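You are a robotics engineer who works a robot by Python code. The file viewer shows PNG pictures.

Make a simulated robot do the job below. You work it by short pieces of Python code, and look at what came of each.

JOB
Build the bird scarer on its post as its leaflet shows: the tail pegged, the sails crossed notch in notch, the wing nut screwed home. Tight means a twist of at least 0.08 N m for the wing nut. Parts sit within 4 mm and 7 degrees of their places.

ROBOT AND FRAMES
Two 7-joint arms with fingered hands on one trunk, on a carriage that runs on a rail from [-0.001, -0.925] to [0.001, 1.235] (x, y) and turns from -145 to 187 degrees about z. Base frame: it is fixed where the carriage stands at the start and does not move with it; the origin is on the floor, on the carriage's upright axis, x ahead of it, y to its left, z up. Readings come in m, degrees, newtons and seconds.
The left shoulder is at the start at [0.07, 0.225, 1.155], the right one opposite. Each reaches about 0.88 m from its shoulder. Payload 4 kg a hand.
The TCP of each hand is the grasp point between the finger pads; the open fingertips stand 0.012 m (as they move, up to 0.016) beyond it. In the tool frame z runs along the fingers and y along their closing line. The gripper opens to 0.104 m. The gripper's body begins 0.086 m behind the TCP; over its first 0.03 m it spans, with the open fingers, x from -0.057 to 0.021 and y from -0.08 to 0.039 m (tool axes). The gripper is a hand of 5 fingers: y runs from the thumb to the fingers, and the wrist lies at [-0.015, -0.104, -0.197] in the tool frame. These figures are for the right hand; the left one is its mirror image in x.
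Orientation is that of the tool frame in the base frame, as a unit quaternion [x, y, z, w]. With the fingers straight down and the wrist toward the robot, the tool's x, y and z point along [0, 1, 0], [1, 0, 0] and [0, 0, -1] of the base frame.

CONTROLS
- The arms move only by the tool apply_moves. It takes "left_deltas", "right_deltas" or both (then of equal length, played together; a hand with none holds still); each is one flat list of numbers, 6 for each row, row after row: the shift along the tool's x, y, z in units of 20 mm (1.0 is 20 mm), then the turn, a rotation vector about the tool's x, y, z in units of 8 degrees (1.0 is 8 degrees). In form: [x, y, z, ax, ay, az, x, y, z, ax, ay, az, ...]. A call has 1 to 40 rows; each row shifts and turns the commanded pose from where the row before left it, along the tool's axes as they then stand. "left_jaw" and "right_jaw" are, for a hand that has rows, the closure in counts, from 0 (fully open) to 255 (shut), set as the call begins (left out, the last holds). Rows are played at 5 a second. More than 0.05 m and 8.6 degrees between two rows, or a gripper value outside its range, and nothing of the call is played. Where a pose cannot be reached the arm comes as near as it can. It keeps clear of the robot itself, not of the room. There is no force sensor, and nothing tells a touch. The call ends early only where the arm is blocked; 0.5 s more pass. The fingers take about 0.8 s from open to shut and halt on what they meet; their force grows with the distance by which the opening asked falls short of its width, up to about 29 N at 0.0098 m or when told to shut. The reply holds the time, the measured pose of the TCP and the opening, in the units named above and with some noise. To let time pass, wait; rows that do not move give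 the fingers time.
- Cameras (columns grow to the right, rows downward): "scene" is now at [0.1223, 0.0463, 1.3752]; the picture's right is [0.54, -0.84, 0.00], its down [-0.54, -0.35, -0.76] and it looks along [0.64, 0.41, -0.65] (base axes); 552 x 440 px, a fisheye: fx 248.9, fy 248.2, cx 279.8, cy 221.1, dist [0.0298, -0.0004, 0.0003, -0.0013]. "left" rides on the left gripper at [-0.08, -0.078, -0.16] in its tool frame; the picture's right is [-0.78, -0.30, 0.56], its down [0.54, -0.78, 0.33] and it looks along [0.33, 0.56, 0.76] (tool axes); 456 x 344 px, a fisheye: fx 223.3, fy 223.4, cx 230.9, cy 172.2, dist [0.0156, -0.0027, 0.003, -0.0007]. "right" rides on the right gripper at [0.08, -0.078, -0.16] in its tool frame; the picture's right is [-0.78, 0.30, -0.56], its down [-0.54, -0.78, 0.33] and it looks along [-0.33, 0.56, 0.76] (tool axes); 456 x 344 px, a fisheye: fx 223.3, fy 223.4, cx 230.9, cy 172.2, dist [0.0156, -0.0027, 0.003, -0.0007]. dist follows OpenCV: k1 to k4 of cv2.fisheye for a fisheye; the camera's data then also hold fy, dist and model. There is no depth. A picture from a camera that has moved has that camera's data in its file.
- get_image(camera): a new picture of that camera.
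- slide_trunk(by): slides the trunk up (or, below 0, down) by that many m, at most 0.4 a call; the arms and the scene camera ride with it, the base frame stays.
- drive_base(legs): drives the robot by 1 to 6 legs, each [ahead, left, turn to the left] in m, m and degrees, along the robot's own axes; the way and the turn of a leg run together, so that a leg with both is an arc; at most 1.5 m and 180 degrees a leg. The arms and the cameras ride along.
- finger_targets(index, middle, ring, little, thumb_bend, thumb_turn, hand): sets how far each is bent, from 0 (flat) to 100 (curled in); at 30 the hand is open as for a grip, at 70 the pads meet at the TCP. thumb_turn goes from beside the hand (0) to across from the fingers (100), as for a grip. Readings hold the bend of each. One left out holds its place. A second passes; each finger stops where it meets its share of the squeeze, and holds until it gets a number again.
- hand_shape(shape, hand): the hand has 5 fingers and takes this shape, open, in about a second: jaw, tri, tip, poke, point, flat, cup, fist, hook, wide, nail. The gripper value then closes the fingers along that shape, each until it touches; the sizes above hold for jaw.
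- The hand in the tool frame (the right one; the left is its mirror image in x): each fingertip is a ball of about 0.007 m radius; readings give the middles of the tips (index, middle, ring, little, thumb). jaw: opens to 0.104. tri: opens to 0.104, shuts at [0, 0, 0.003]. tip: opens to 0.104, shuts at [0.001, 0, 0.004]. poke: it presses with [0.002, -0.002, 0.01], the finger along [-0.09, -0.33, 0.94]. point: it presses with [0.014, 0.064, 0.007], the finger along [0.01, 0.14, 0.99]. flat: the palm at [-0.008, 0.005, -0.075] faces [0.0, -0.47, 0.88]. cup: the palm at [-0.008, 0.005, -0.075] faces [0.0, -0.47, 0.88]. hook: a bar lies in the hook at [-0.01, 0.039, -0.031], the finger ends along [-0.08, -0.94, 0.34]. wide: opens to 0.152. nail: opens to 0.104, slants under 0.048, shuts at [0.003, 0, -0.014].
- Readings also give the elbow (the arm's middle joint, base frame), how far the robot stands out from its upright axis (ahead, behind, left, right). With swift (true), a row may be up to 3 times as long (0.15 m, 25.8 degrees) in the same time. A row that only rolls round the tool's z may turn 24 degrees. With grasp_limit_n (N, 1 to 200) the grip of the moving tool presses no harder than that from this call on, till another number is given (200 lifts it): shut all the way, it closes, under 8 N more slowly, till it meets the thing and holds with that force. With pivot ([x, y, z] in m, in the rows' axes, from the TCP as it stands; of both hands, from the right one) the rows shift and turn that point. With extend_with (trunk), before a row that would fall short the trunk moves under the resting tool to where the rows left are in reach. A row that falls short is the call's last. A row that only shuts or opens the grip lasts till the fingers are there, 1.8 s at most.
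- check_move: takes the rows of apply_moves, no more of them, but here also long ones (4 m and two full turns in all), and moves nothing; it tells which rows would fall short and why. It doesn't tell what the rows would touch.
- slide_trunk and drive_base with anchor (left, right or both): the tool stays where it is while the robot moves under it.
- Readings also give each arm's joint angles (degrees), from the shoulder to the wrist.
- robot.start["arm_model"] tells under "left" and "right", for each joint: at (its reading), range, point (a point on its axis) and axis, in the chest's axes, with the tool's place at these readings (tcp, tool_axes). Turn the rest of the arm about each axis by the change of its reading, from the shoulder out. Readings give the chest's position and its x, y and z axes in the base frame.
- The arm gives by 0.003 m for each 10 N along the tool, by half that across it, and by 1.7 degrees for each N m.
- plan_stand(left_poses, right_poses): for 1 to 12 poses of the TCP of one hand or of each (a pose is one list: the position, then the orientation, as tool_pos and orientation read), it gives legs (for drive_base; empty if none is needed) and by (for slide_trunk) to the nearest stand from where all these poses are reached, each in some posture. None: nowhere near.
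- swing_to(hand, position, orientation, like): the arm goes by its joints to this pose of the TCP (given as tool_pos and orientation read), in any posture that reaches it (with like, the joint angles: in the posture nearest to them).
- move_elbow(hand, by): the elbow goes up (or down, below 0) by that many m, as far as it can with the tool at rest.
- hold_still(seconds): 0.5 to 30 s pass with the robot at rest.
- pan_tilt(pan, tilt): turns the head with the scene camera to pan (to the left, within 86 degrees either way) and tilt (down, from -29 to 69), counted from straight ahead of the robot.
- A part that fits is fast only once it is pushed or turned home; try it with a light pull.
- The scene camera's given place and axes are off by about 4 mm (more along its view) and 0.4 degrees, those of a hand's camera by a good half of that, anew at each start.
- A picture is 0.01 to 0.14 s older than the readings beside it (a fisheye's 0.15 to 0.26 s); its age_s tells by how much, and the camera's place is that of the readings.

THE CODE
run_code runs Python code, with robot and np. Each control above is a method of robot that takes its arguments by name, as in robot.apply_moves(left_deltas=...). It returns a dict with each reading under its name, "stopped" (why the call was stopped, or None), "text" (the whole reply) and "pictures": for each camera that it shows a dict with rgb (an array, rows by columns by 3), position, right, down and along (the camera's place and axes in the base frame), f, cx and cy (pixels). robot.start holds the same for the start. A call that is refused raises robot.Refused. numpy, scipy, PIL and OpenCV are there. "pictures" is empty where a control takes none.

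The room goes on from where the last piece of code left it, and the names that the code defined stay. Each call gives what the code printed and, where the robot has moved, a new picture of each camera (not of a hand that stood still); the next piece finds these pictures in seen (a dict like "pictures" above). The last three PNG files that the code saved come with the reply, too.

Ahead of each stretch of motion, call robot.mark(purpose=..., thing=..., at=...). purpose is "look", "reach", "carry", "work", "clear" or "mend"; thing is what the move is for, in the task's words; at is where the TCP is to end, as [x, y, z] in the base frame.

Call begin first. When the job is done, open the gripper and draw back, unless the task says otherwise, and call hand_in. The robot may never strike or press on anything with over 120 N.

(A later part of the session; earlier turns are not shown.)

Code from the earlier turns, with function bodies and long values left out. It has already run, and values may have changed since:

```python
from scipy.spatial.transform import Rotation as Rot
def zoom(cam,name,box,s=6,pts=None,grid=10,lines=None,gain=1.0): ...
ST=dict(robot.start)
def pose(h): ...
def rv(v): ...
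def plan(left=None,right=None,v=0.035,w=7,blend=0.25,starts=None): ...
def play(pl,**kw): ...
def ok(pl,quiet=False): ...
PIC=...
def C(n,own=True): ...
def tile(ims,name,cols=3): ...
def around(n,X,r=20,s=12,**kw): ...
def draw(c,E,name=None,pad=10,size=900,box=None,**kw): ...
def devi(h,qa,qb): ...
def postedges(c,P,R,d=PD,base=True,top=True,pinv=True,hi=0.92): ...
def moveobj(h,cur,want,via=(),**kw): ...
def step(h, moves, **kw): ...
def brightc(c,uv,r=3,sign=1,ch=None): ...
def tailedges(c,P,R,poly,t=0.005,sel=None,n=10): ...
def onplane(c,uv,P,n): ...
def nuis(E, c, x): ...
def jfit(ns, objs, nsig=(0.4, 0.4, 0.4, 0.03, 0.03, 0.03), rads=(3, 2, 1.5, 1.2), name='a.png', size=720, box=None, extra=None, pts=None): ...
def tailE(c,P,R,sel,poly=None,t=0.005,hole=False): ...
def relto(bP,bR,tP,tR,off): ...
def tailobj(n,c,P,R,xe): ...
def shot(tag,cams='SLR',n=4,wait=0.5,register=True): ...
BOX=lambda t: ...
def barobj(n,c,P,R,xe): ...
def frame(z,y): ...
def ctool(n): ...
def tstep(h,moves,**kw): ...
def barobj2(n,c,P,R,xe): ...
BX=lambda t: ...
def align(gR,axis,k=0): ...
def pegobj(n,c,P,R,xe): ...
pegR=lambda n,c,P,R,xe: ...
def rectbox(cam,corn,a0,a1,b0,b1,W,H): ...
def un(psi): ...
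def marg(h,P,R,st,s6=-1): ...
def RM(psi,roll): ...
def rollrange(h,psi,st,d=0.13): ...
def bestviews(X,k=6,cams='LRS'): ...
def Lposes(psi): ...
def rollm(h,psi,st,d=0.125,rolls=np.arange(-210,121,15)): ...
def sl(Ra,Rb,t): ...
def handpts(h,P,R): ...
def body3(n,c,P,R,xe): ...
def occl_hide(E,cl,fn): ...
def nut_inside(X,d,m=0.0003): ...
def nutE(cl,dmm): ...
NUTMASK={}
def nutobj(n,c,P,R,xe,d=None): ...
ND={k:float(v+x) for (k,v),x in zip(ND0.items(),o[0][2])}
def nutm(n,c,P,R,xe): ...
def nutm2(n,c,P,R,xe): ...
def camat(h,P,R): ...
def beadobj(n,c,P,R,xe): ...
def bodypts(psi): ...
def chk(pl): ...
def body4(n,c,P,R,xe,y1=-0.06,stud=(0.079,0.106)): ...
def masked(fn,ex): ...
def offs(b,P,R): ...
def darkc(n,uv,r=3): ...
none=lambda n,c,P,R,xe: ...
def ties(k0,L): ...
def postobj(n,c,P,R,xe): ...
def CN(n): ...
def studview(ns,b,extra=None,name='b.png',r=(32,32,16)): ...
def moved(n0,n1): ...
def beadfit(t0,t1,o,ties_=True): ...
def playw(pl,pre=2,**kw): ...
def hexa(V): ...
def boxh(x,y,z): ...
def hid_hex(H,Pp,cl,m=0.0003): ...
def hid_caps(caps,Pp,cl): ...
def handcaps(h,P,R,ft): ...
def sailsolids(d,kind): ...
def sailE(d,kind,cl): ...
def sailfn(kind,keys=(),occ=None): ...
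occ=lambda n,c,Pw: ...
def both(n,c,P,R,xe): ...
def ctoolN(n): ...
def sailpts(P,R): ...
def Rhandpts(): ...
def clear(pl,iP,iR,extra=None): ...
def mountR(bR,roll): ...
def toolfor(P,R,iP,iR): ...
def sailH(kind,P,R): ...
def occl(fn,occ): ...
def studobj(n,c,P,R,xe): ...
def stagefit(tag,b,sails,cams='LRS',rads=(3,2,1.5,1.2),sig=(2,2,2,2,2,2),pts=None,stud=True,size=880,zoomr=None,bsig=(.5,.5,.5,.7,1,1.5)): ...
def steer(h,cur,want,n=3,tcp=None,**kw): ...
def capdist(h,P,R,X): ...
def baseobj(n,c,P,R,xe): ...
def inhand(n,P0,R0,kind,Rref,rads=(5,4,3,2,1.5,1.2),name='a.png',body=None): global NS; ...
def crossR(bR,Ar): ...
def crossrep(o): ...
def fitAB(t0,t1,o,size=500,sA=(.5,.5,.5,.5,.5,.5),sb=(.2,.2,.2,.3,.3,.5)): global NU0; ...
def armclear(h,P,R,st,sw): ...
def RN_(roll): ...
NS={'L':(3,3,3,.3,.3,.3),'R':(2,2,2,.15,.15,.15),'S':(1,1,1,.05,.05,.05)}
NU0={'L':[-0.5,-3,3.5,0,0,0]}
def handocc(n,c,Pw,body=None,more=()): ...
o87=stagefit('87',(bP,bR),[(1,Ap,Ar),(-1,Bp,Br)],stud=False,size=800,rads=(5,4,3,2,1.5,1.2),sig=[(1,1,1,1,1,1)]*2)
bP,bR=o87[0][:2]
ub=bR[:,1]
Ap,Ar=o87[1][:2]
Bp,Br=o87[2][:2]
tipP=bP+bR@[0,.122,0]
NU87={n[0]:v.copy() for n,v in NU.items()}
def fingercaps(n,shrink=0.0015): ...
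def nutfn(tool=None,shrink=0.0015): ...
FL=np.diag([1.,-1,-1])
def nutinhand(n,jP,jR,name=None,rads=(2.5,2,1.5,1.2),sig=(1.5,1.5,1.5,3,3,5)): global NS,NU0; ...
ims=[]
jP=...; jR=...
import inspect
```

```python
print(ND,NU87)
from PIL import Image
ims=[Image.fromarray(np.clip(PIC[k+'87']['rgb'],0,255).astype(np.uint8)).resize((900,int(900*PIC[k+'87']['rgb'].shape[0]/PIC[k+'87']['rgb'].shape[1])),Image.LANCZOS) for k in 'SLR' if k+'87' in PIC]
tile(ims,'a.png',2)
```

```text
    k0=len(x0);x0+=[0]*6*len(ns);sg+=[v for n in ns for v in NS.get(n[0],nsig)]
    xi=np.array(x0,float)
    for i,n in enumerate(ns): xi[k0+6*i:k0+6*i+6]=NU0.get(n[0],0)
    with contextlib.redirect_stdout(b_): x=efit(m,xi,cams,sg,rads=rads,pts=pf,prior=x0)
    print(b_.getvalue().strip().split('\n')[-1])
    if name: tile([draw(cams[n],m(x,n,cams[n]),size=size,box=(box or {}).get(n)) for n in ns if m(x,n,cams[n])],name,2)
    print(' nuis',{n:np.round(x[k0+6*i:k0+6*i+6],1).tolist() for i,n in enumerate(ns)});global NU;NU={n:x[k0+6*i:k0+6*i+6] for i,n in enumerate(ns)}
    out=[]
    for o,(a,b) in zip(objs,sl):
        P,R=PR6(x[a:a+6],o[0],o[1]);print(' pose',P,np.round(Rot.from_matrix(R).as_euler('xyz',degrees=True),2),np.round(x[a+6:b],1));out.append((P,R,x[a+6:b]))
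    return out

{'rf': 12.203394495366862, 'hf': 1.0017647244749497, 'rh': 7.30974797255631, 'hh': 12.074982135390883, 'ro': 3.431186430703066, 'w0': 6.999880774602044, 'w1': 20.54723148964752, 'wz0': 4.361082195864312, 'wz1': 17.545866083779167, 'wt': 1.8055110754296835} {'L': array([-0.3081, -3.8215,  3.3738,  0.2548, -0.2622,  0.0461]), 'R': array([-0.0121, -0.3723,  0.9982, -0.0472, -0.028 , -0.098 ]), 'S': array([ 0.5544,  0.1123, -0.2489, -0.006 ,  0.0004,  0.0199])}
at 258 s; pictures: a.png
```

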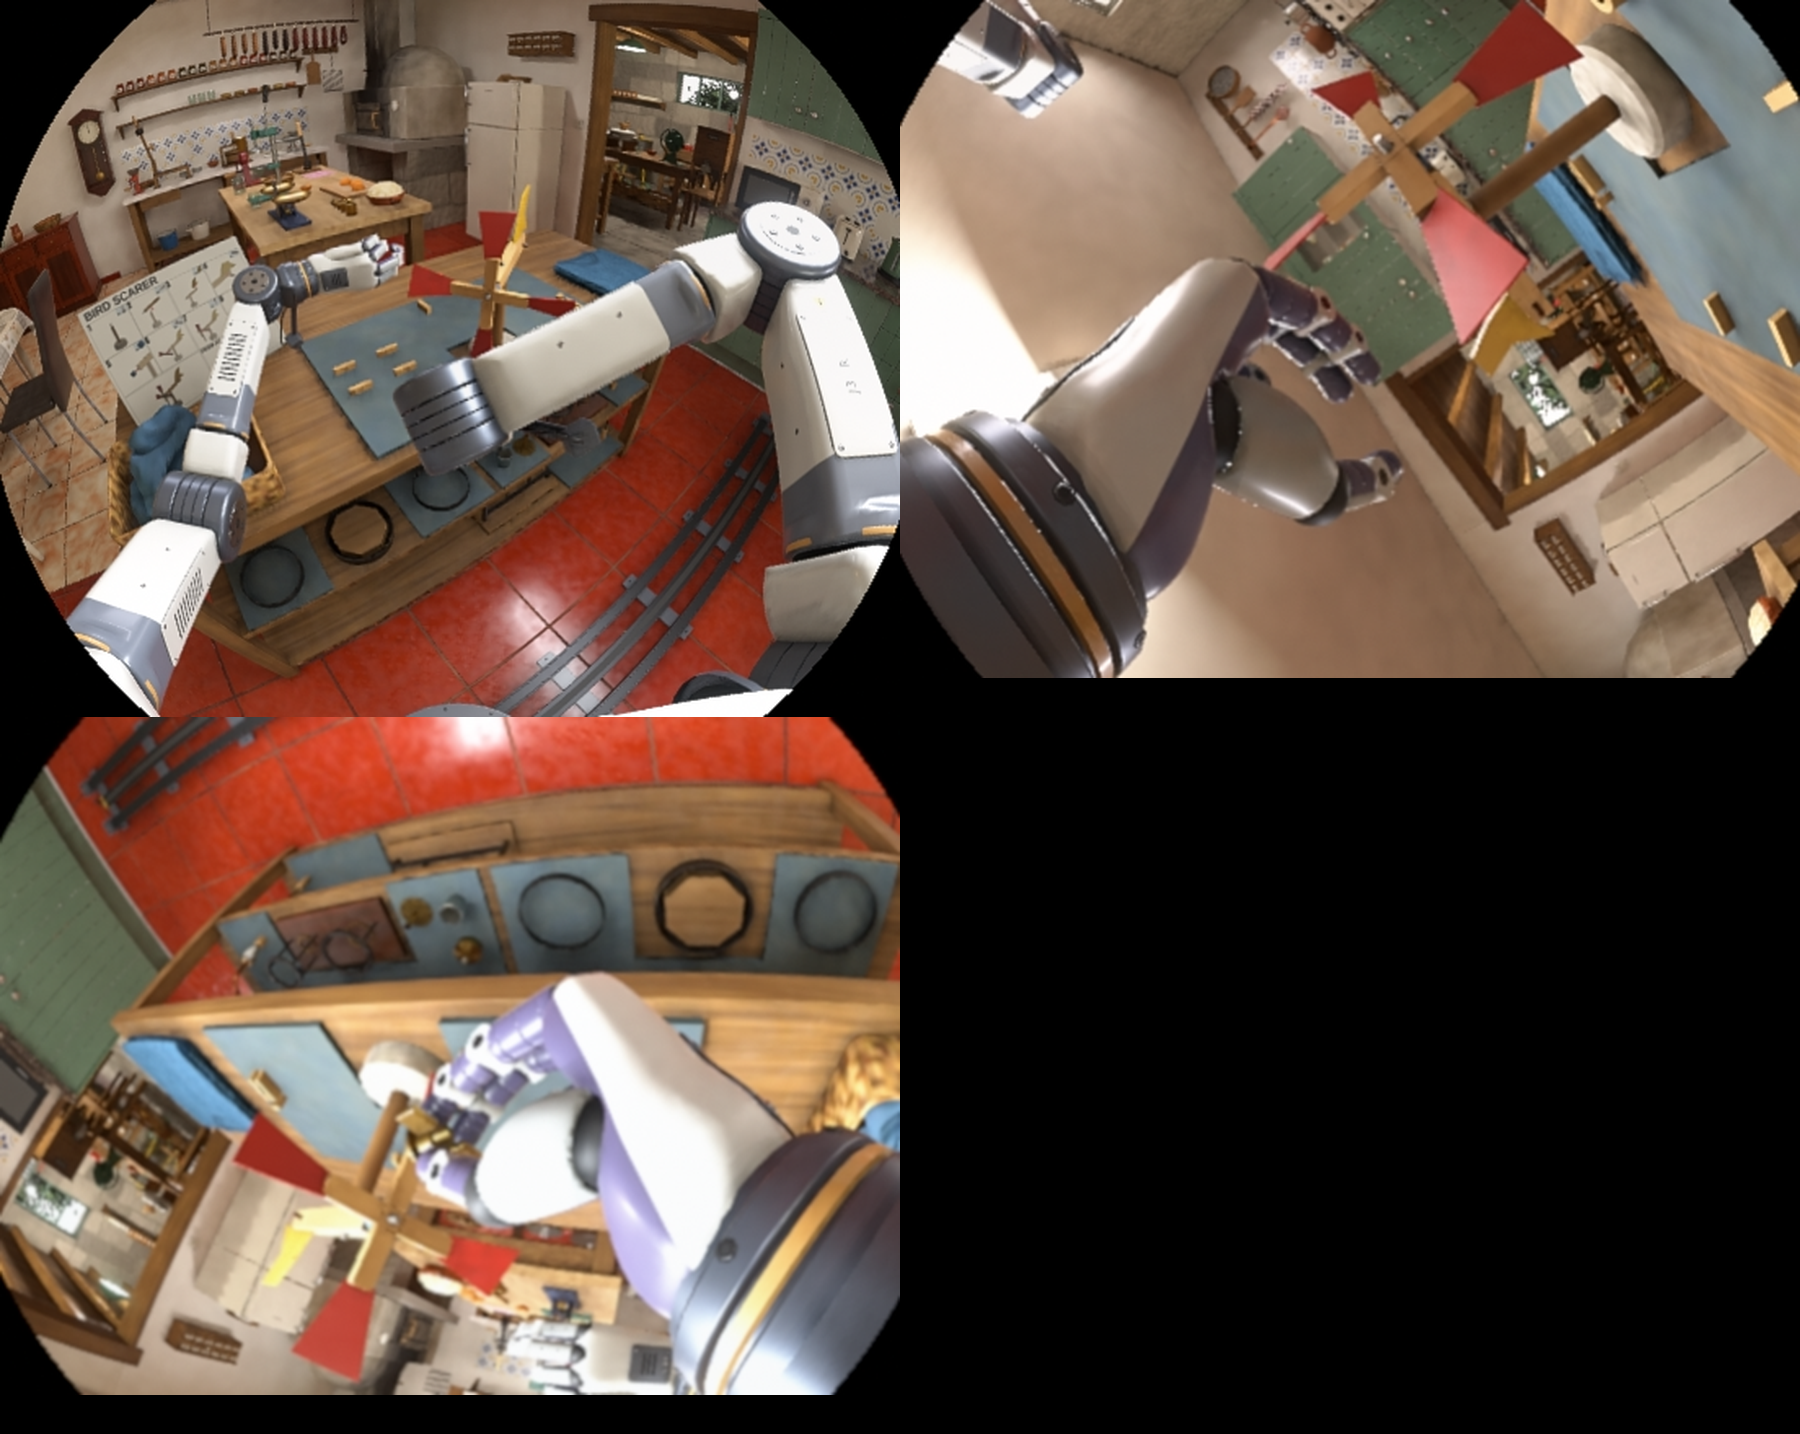

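```python
print(ST['right_fingertips'],ST['right_bend'])
print(bP+bR@[0,.122,0],tipP)
T_=around('R87',pose('right')[0]+pose('right')[1]@[0,0,.006],r=30,s=16);tile([T_],'a.png',1)
```

```text
[[0.0076, 0.0092, 0.0044], [-0.009, 0.0054, 0.0027], [-0.0248, -0.0047, -0.065], [-0.0364, -0.0064, -0.0698], [0.0004, -0.0145, 0.0029]] [69.0, 71.0, 100.0, 100.0, 66.0, 100.0]
[0.5738 0.5343 1.0373] [0.5738 0.5343 1.0373]
at 258 s; pictures: a.png
```

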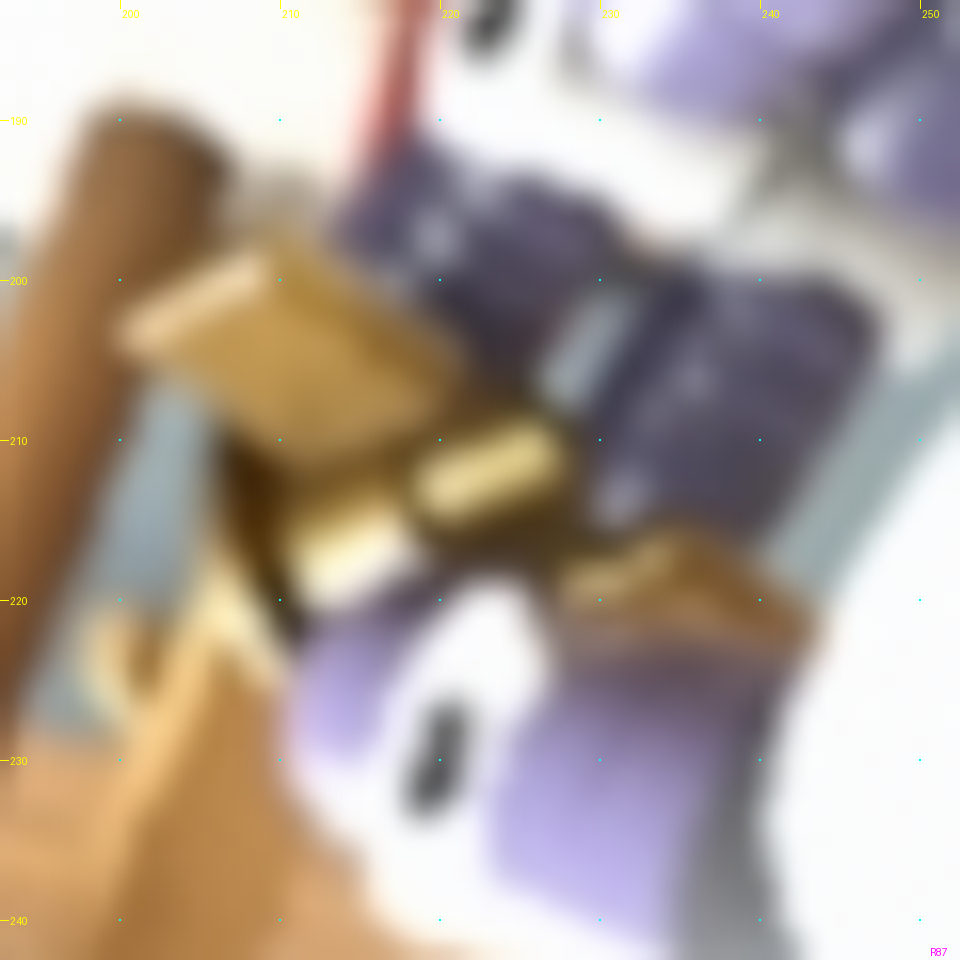

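```python
X=np.r_[sailpts(Ap,Ar),sailpts(Bp,Br)]
Xb=X[np.linalg.norm(np.cross(X-tipP,ub),axis=1)>0.03]
print('blade max protrusion beyond tip mm',((X-tipP)@ub).max()*1000)
for roll in range(-180,21,30):
    R=RN_(roll);P=tipP-ub*0.012-R@jP
    print(roll,capdist('right',P,R,X),capdist('right',P,R,Xb),end=' | ')
R=RN_(-180);Pt=tipP+ub*0.016-R@jP
pl=plan(right=[(Pt+ub*0.05,R),(Pt,R)],v=0.03)
print(Pt,ok(pl),len(pl['right'][0]),[capdist('right',p,r,X) for p,r in zip(*pl['right'])])
```

```text
blade max protrusion beyond tip mm 1.7709176330111005
-180 3 17 | -150 3 17 | -120 3 16 | -90 3 17 | -60 4 16 | -30 3 15 | 0 3 15 | right 9 rows ok
[0.5552 0.5595 1.0339] True 10 [191, 183, 168, 149, 130, 109, 87, 62, 41, 30]
at 258 s; pictures: scene
```

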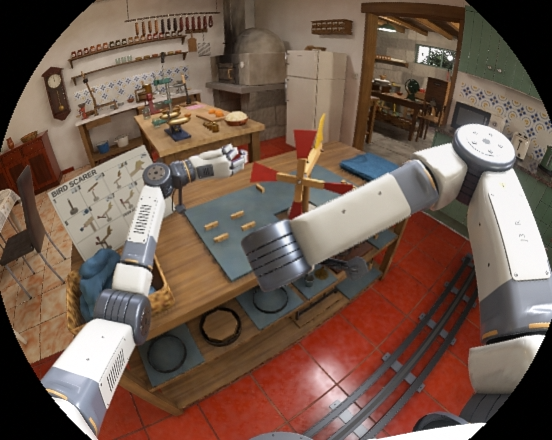

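```python
robot.mark(purpose='carry',thing='wing nut',at=Pt.tolist())
r=play(pl)
shot('88')
ims=[around('L88',tipP+ub*0.015,r=32,s=13),around('R88',tipP+ub*0.015,r=36,s=12),around('S88',tipP+ub*0.015,r=30,s=14)]
tile(ims,'a.png',2)
```

```text
right at [0.5542 0.5601 1.035 ] err mm [-1.   0.6  1.1] deg [0.  0.  0.1] w 0.0067 q [ 105.   18. -113.   89.   53.  -80.  -76.]
S88 985 [-1.52  0.91 -0.26  0.1   0.03 -0.08] [0.41 0.19 0.32 0.01 0.02 0.01]
L88 25 [ 0.44 -0.65 -0.12 -0.06 -0.01  0.02] [0.97 0.92 1.   0.05 0.05 0.05]
R88 215 [ 0.11 -1.68 -0.41  0.07 -0.16 -0.1 ] [0.47 0.4  0.51 0.02 0.03 0.03]
at 261 s; pictures: scene, right, a.png
```

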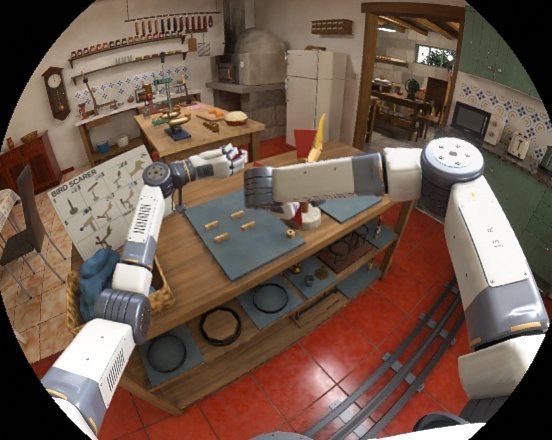

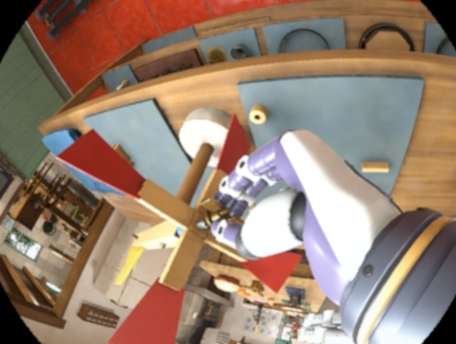

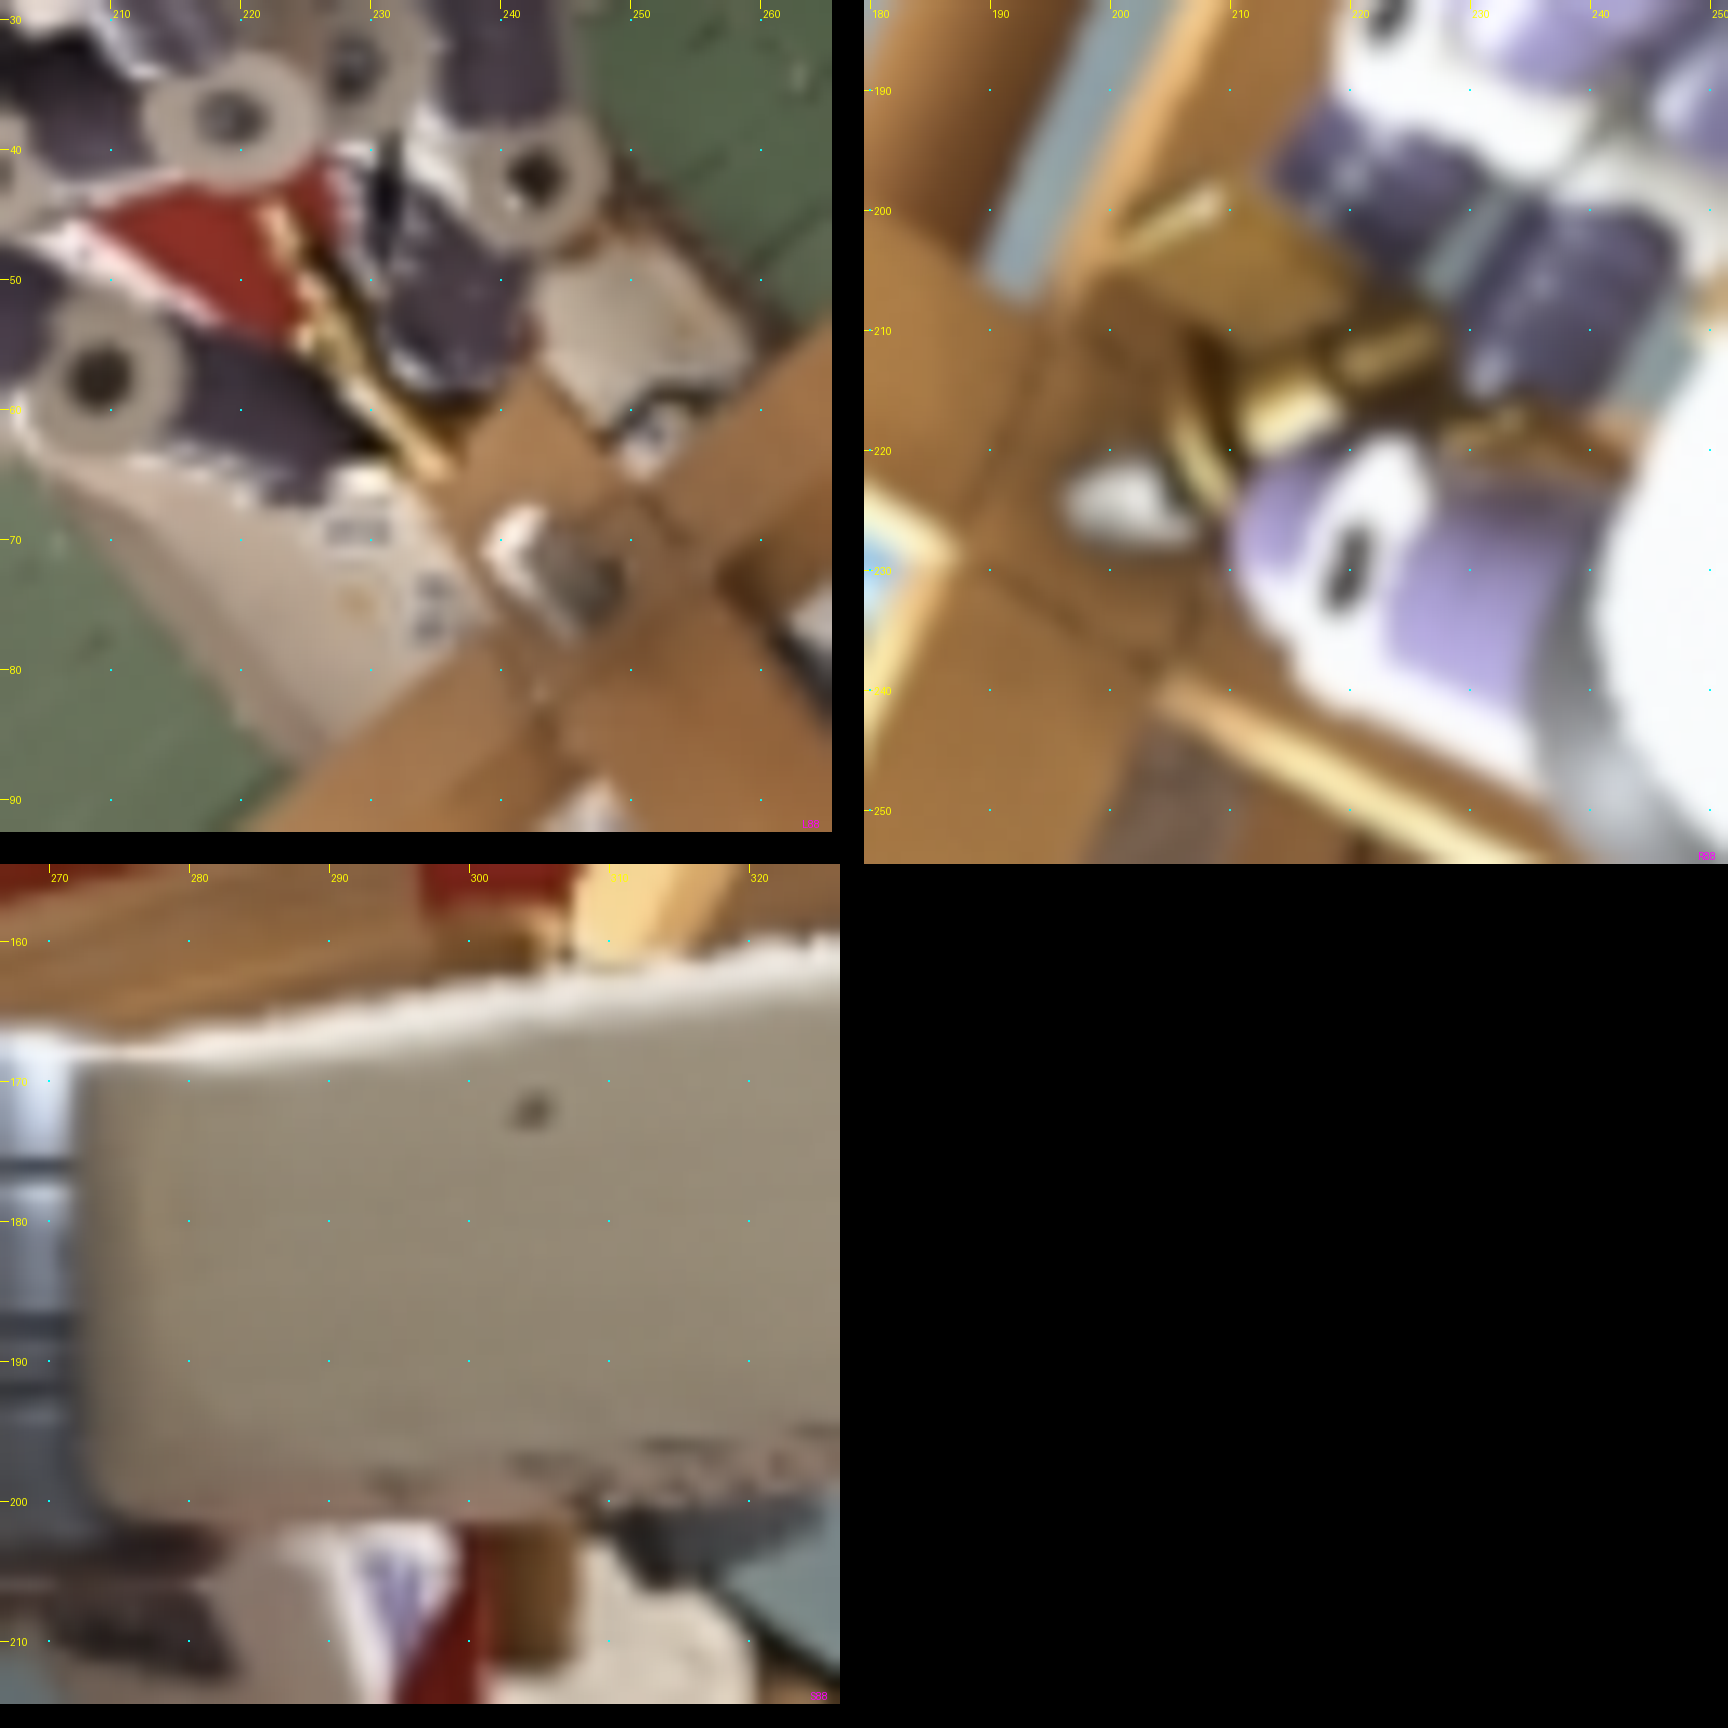

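```python
NU0={'L':NU87['L'],'R':NU87['R']}
o=stagefit('88',(bP,bR),[(1,Ap,Ar),(-1,Bp,Br)],cams='LR',sig=(.4,.4,.4,.5,.5,.5),bsig=(.3,.3,.3,.3,.3,.4),stud=False)
NU88=dict(NU);o88=o
def nutE_(P,R):
    return lambda n,c: nutobj(n,c,P,R,[],ND)
Pt_,Rt_=ctoolN('R88');NUTMASK.clear()
studview(['L88','R88'],o[0],extra=nutE_(Pt_+Rt_@jP,Rt_@jR),r=(26,32))
offs(o[0],Pt_+Rt_@jP,Rt_@jR)
```

```text
L88 312 / 327 med 0.29;  R88 296 / 302 med 0.19;
 nuis {'L88': [-0.5, -3.3, 2.8, 0.1, -0.3, 0.2], 'R88': [0.3, -0.9, 2.4, -0.0, 0.1, -0.2]}
 pose [0.645  0.4354 1.0334] [ 1.71 -1.48 35.85] []
 pose [0.5849 0.5193 1.0357] [-90.59  -1.86  34.65] []
 pose [0.5841 0.5194 1.0364] [  52.05  -86.19 -106.66] []
 pose [0.6451 0.4356 0.824 ] [-0.02  0.01 -0.  ] [-0.4]
sail 0 centre in body mm [  0.42 103.21  -0.77] normal lean x,z [ 1.2  -2.33] long axis deg 0.42 world 1.86
sail 1 centre in body mm [ -0.06 103.79  -0.12] normal lean x,z [0.46 0.62] long axis deg 91.55 world 86.19
part in body frame mm [ -0.01 140.53  -2.55] axis lean deg (x,z) [-4.85 -7.46]
at 261 s; pictures: a.png, b.png
```

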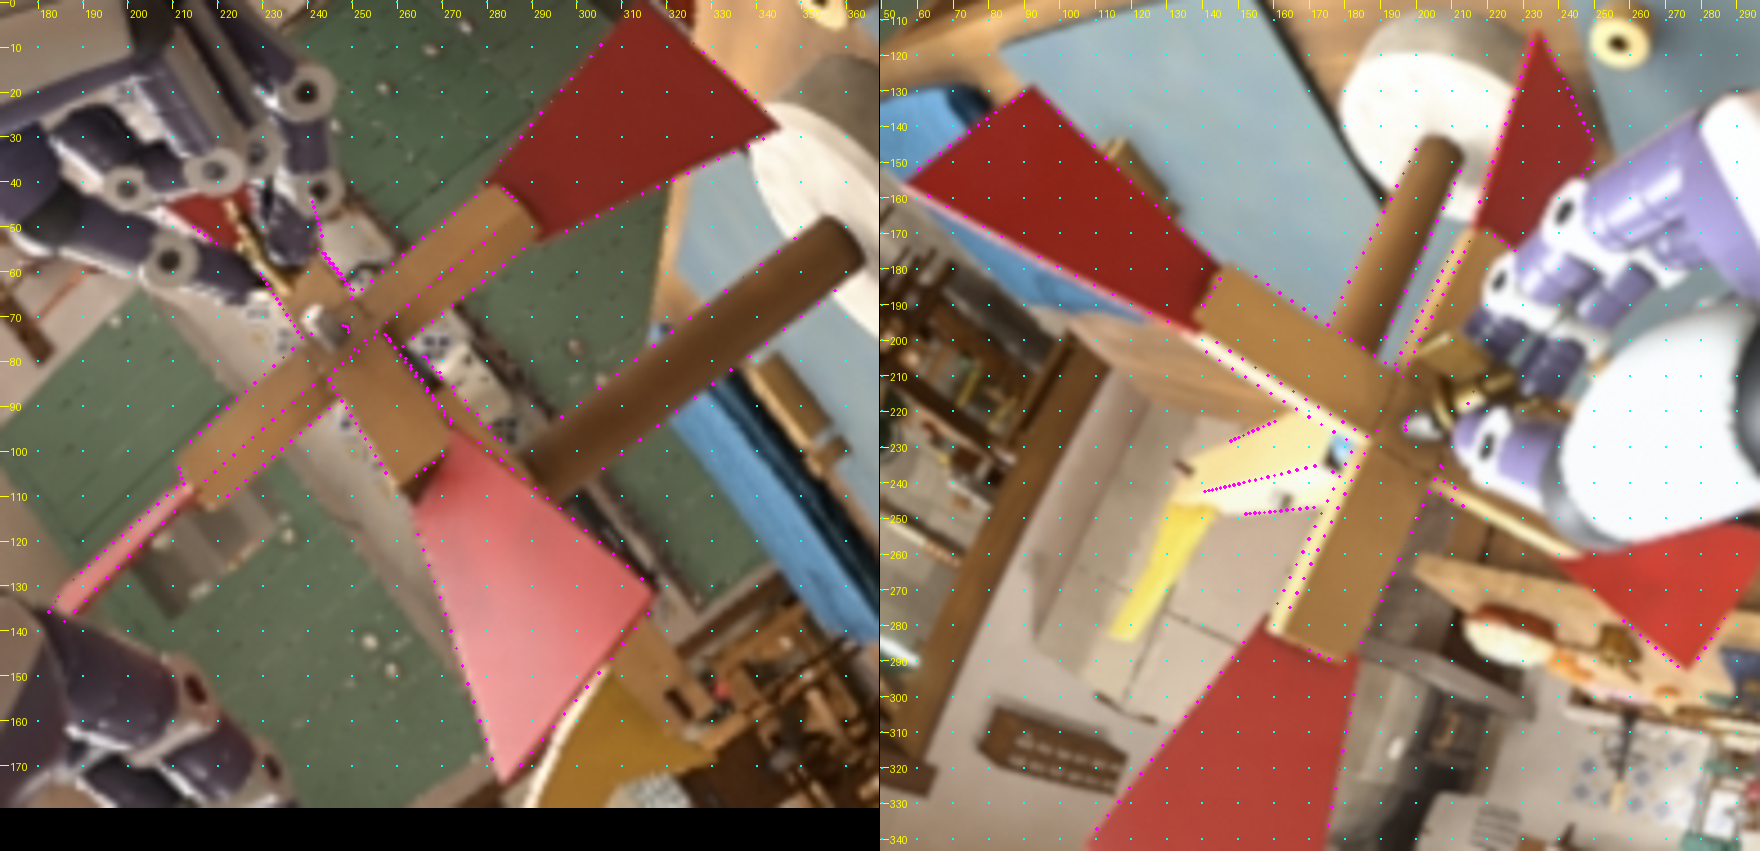

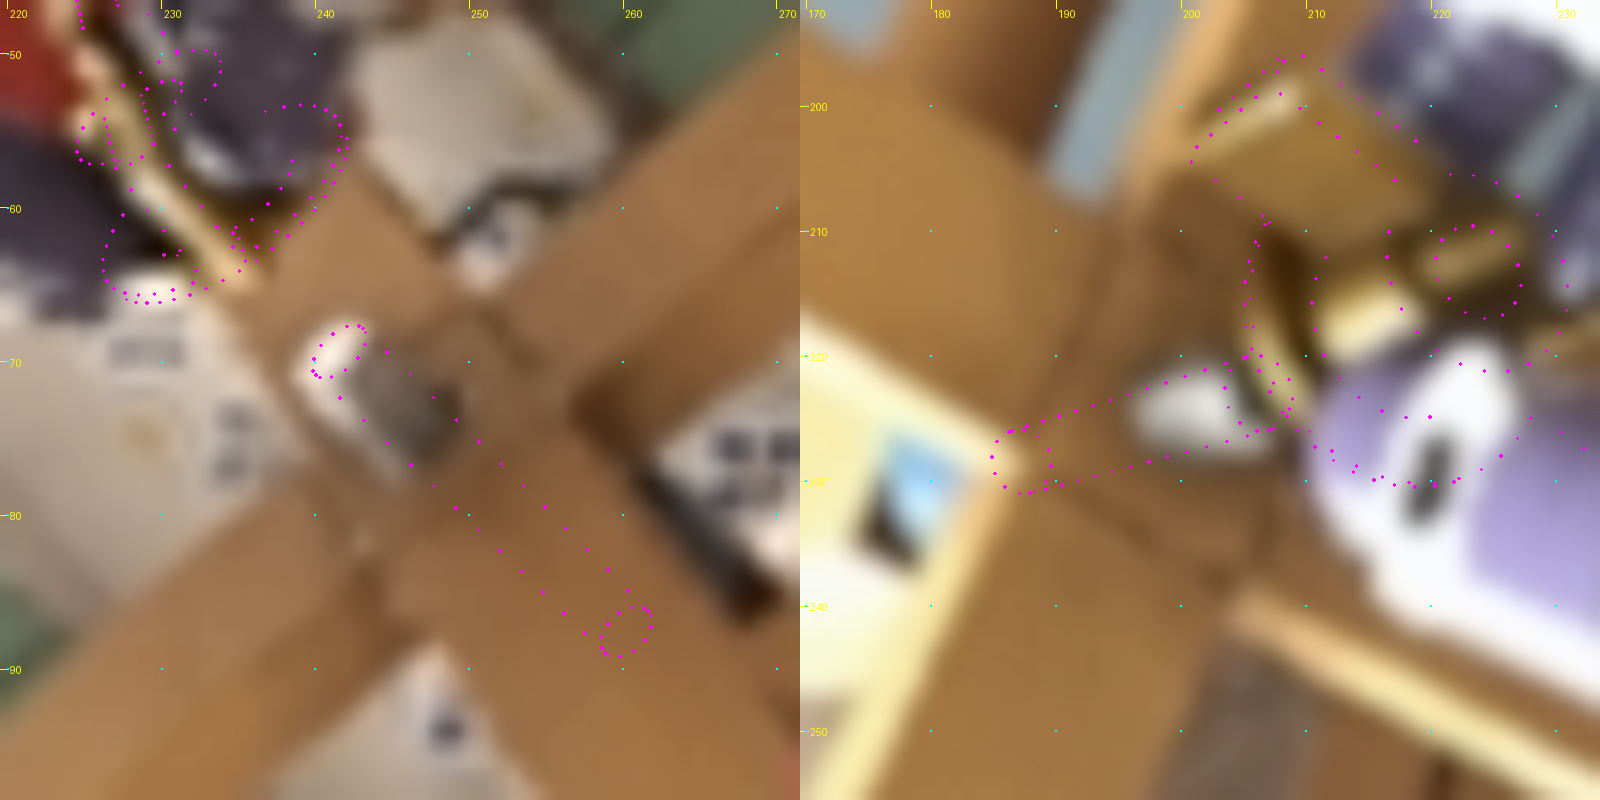

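```python
def fixedfit(ns,objs,**kw):
    # fit with the cameras corrected by the last nuisances
    global NS,NU0,C
    oldC,old=C,(NS,NU0);cams={n:CN(n) for n in ns};keep=dict(NU)
    C=lambda n:dict(cams[n]) if n in cams else oldC(n)
    NS={k:(.15,.15,.15,.01,.01,.01) for k in 'LRS'};NU0={}
    try: out=jfit(ns,objs,**kw)
    finally:
        C=oldC;NS,NU0=old;globals()['NU']=keep
    return out
NU=dict(NU88)
Pt_,Rt_=ctoolN('R88')
def nutfn2(tool,shrink=0.0015):
    cache={}
    def g(n,c,P,R,xe):
        if n not in cache: NUTMASK.pop(n,None)
        E=nutobj(n,c,P,R,[],ND);Pp,Tt=E[0]
        if n not in cache or len(cache[n])!=len(Pp):
            caps=[(a,b,r-shrink) for a,b,r in handcaps('right',*tool,PIC[n]['st']['right_fingertips'])]
            cache[n]=~hid_caps(caps,Pp,c['position'])
        k=cache[n];return [(Pp[k],Tt[k])] if k.any() else []
    return g
ims=[]
for tilt in [(0,0,9),(5,-5,9),(10,-5,9)]:
    R0=Rt_@rv(np.array(tilt,float))@FL
    on=fixedfit(['L88','R88'],[(Pt_+Rt_@jP,R0,(1.5,1.5,1.5,4,4,4),nutfn2((Pt_,Rt_)))],rads=(2,1.5,1.2),name=None)
    offs(o88[0],*on[0][:2]);print('in tool',np.round(Rt_.T@(on[0][0]-Pt_)*1000,1),np.round(Rot.from_matrix(Rt_.T@on[0][1]@FL).as_rotvec(degrees=True),1))
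    for n,box in (('L88',(215,38,251,74)),('R88',(195,188,247,238))):
        ims.append(draw(CN(n),nutfn2((Pt_,Rt_))(n,CN(n),on[0][0],on[0][1],[]),size=620,box=box))
tile([ims[i] for i in (0,2,4,1,3,5)],'a.png',3)
```

```text
L88 81 / 102 med 0.32;  R88 62 / 75 med 0.31;
 nuis {'L88': [0.1, -0.0, 0.2, -0.0, 0.0, 0.0], 'R88': [-0.1, 0.0, -0.2, 0.0, 0.0, -0.0]}
 pose [0.5613 0.55   1.036 ] [  94.85    6.42 -145.1 ] []
part in body frame mm [ -0.7  141.91  -1.67] axis lean deg (x,z) [ 1.36 -6.55]
in tool [ 0.4 -5.2 13.8] [6.6 1.5 6.5]
  L88 80 / 100 med 0.38;  R88 62 / 77 med 0.38;
 nuis {'L88': [-0.0, -0.0, -0.1, 0.0, -0.0, -0.0], 'R88': [0.0, 0.0, 0.1, -0.0, -0.0, 0.0]}
 pose [0.5626 0.5495 1.0353] [  96.61    9.81 -139.21] []
part in body frame mm [  0.08 140.72  -2.3 ] axis lean deg (x,z) [-3.94 -8.09]
in tool [-0.4 -4.6 15. ] [ 7.8 -4.1 10.1]
  L88 71 / 93 med 0.42;  R88 62 / 80 med 0.34;
 nuis {'L88': [-0.0, 0.0, -0.1, 0.0, -0.0, -0.0], 'R88': [0.0, -0.0, 0.1, -0.0, -0.0, 0.0]}
 pose [0.5623 0.5498 1.0356] [  97.8     9.44 -139.12] []
part in body frame mm [ -0.03 141.15  -2.01] axis lean deg (x,z) [-3.9  -9.26]
in tool [-0.2 -4.9 14.6] [ 9.  -4.1  9.8]
at 261 s; pictures: a.png
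```

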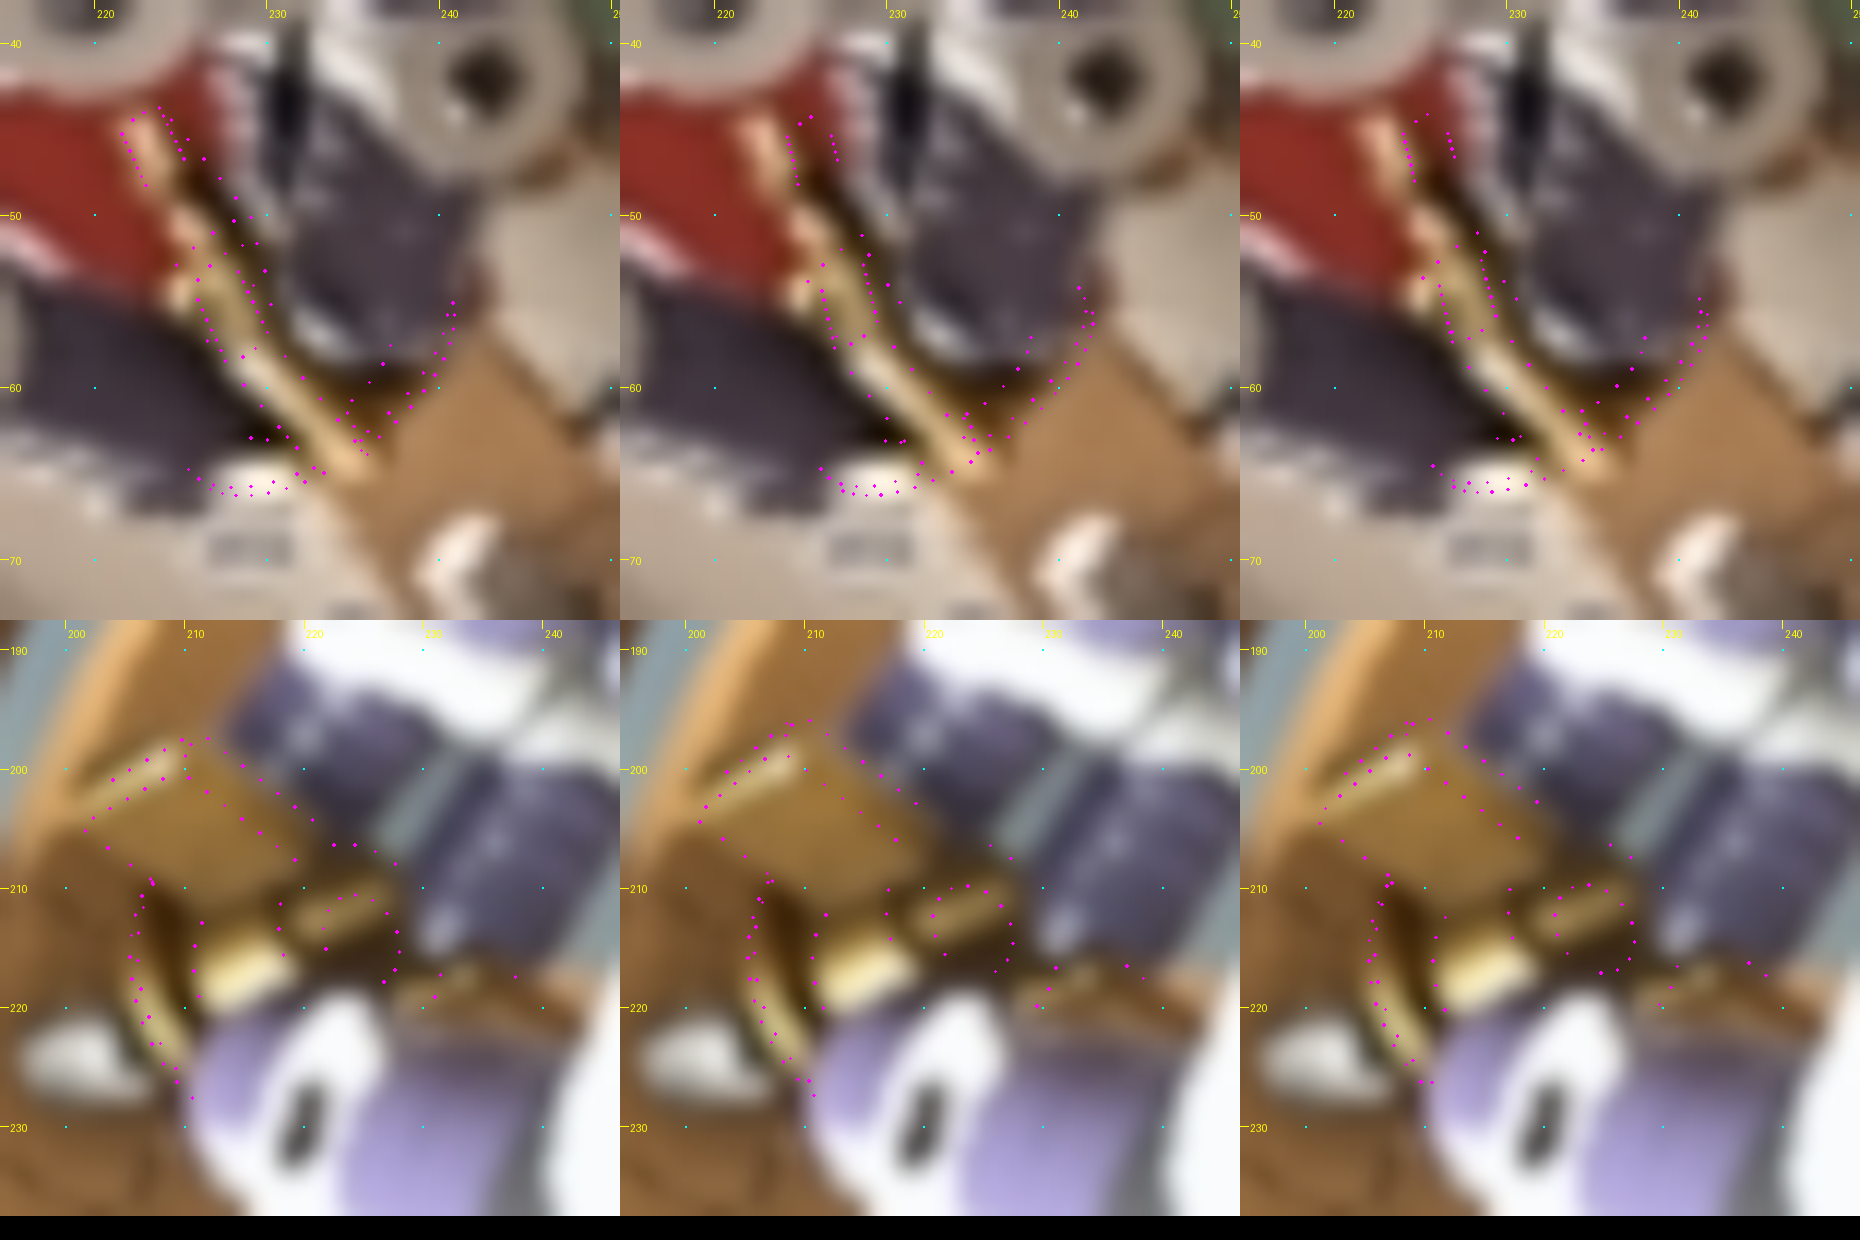

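```python
from scipy import ndimage as ndi
def sharp(n,box,s=22,amt=1.2,sg=1.0,gain=1.0):
    im=PIC[n]['rgb'].astype(np.float32);bl=ndi.gaussian_filter(im,(sg,sg,0));im=np.clip((im+amt*(im-bl))*gain,0,255)
    PIC['tmp']=dict(PIC[n]);PIC['tmp']['rgb']=im
    return PIC['tmp']
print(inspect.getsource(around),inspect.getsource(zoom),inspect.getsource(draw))
im=PIC['L88']['rgb'].astype(float)
lum=im[...,0]*0.3+im[...,1]*0.6+im[...,2]*0.1
np.set_printoptions(linewidth=220)
print('   ',np.arange(220,246));
for v in range(42,72): print(v,np.round(lum[v,220:246]).astype(int))
```

```text
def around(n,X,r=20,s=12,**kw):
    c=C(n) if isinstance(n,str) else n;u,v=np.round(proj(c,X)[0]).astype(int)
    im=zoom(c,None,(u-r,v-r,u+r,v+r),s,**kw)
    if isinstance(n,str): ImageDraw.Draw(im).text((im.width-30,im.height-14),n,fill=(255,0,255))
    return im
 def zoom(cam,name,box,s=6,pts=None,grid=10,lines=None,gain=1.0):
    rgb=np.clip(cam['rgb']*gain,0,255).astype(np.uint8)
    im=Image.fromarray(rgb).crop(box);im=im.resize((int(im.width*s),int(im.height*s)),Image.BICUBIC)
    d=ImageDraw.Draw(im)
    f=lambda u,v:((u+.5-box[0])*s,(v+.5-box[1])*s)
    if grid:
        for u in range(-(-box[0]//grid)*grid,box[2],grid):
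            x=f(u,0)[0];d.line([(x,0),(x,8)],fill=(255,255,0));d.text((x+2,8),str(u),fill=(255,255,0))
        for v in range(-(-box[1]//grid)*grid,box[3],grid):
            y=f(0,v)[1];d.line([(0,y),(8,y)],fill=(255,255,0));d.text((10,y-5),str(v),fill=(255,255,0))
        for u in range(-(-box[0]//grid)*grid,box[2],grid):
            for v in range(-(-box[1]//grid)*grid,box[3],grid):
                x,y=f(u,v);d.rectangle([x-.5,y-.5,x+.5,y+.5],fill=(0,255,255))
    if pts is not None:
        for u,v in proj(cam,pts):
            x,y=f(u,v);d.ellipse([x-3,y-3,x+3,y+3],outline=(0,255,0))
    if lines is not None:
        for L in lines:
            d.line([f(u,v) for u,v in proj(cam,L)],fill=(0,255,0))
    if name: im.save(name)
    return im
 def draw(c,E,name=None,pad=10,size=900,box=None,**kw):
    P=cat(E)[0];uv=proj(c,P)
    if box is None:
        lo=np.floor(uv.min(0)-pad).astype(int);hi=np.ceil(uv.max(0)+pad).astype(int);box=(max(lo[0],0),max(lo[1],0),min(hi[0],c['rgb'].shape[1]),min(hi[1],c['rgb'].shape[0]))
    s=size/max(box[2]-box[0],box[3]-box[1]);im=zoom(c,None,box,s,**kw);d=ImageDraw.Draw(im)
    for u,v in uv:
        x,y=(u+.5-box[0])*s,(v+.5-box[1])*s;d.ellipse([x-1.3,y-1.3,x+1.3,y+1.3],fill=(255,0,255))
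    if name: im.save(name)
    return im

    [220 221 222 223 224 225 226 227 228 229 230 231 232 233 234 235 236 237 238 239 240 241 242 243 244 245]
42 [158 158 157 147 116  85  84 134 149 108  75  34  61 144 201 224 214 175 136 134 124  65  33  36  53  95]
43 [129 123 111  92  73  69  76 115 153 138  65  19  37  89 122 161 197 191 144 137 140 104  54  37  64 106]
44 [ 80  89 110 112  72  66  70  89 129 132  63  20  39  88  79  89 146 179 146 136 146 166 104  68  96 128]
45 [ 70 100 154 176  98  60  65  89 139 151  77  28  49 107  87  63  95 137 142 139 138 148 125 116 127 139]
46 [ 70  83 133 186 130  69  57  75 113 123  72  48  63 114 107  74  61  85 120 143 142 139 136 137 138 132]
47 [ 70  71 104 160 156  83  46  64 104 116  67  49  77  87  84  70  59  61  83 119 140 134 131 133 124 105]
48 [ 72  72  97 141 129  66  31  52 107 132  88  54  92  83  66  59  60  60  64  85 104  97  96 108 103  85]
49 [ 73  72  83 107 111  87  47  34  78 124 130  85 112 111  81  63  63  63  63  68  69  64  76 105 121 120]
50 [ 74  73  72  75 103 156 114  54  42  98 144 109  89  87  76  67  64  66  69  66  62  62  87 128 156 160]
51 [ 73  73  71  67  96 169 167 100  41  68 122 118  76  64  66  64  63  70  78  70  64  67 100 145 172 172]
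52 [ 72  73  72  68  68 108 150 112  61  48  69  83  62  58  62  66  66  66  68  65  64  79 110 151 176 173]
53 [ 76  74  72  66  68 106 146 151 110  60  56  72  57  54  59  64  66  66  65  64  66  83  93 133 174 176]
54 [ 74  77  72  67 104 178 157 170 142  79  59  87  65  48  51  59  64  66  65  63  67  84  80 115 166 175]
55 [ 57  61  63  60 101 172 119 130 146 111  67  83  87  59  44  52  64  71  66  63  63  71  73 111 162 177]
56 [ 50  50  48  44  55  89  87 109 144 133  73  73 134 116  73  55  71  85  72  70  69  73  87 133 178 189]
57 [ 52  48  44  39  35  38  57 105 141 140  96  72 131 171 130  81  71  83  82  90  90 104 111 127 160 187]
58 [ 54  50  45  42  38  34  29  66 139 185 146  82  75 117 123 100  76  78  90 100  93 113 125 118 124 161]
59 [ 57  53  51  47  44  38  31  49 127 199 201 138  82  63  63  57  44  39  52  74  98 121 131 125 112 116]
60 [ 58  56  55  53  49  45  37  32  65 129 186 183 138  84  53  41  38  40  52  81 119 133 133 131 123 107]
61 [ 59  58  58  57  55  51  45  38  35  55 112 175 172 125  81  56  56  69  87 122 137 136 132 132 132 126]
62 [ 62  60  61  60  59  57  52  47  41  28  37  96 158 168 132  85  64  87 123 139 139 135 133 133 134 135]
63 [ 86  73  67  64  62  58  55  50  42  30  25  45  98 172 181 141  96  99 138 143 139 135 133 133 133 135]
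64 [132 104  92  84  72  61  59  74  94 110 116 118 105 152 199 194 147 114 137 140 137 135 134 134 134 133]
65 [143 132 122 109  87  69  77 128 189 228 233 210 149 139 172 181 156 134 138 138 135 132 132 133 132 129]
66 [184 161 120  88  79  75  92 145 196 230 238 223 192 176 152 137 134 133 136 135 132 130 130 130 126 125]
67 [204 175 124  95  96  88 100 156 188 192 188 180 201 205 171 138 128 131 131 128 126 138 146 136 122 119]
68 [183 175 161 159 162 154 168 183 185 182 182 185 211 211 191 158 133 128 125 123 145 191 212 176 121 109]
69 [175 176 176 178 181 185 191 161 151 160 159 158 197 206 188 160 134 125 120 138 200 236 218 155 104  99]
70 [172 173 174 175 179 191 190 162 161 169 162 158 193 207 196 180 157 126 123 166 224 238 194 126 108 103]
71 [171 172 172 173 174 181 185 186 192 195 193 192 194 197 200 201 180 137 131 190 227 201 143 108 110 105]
at 261 s; pictures: none, as the robot has not moved
```

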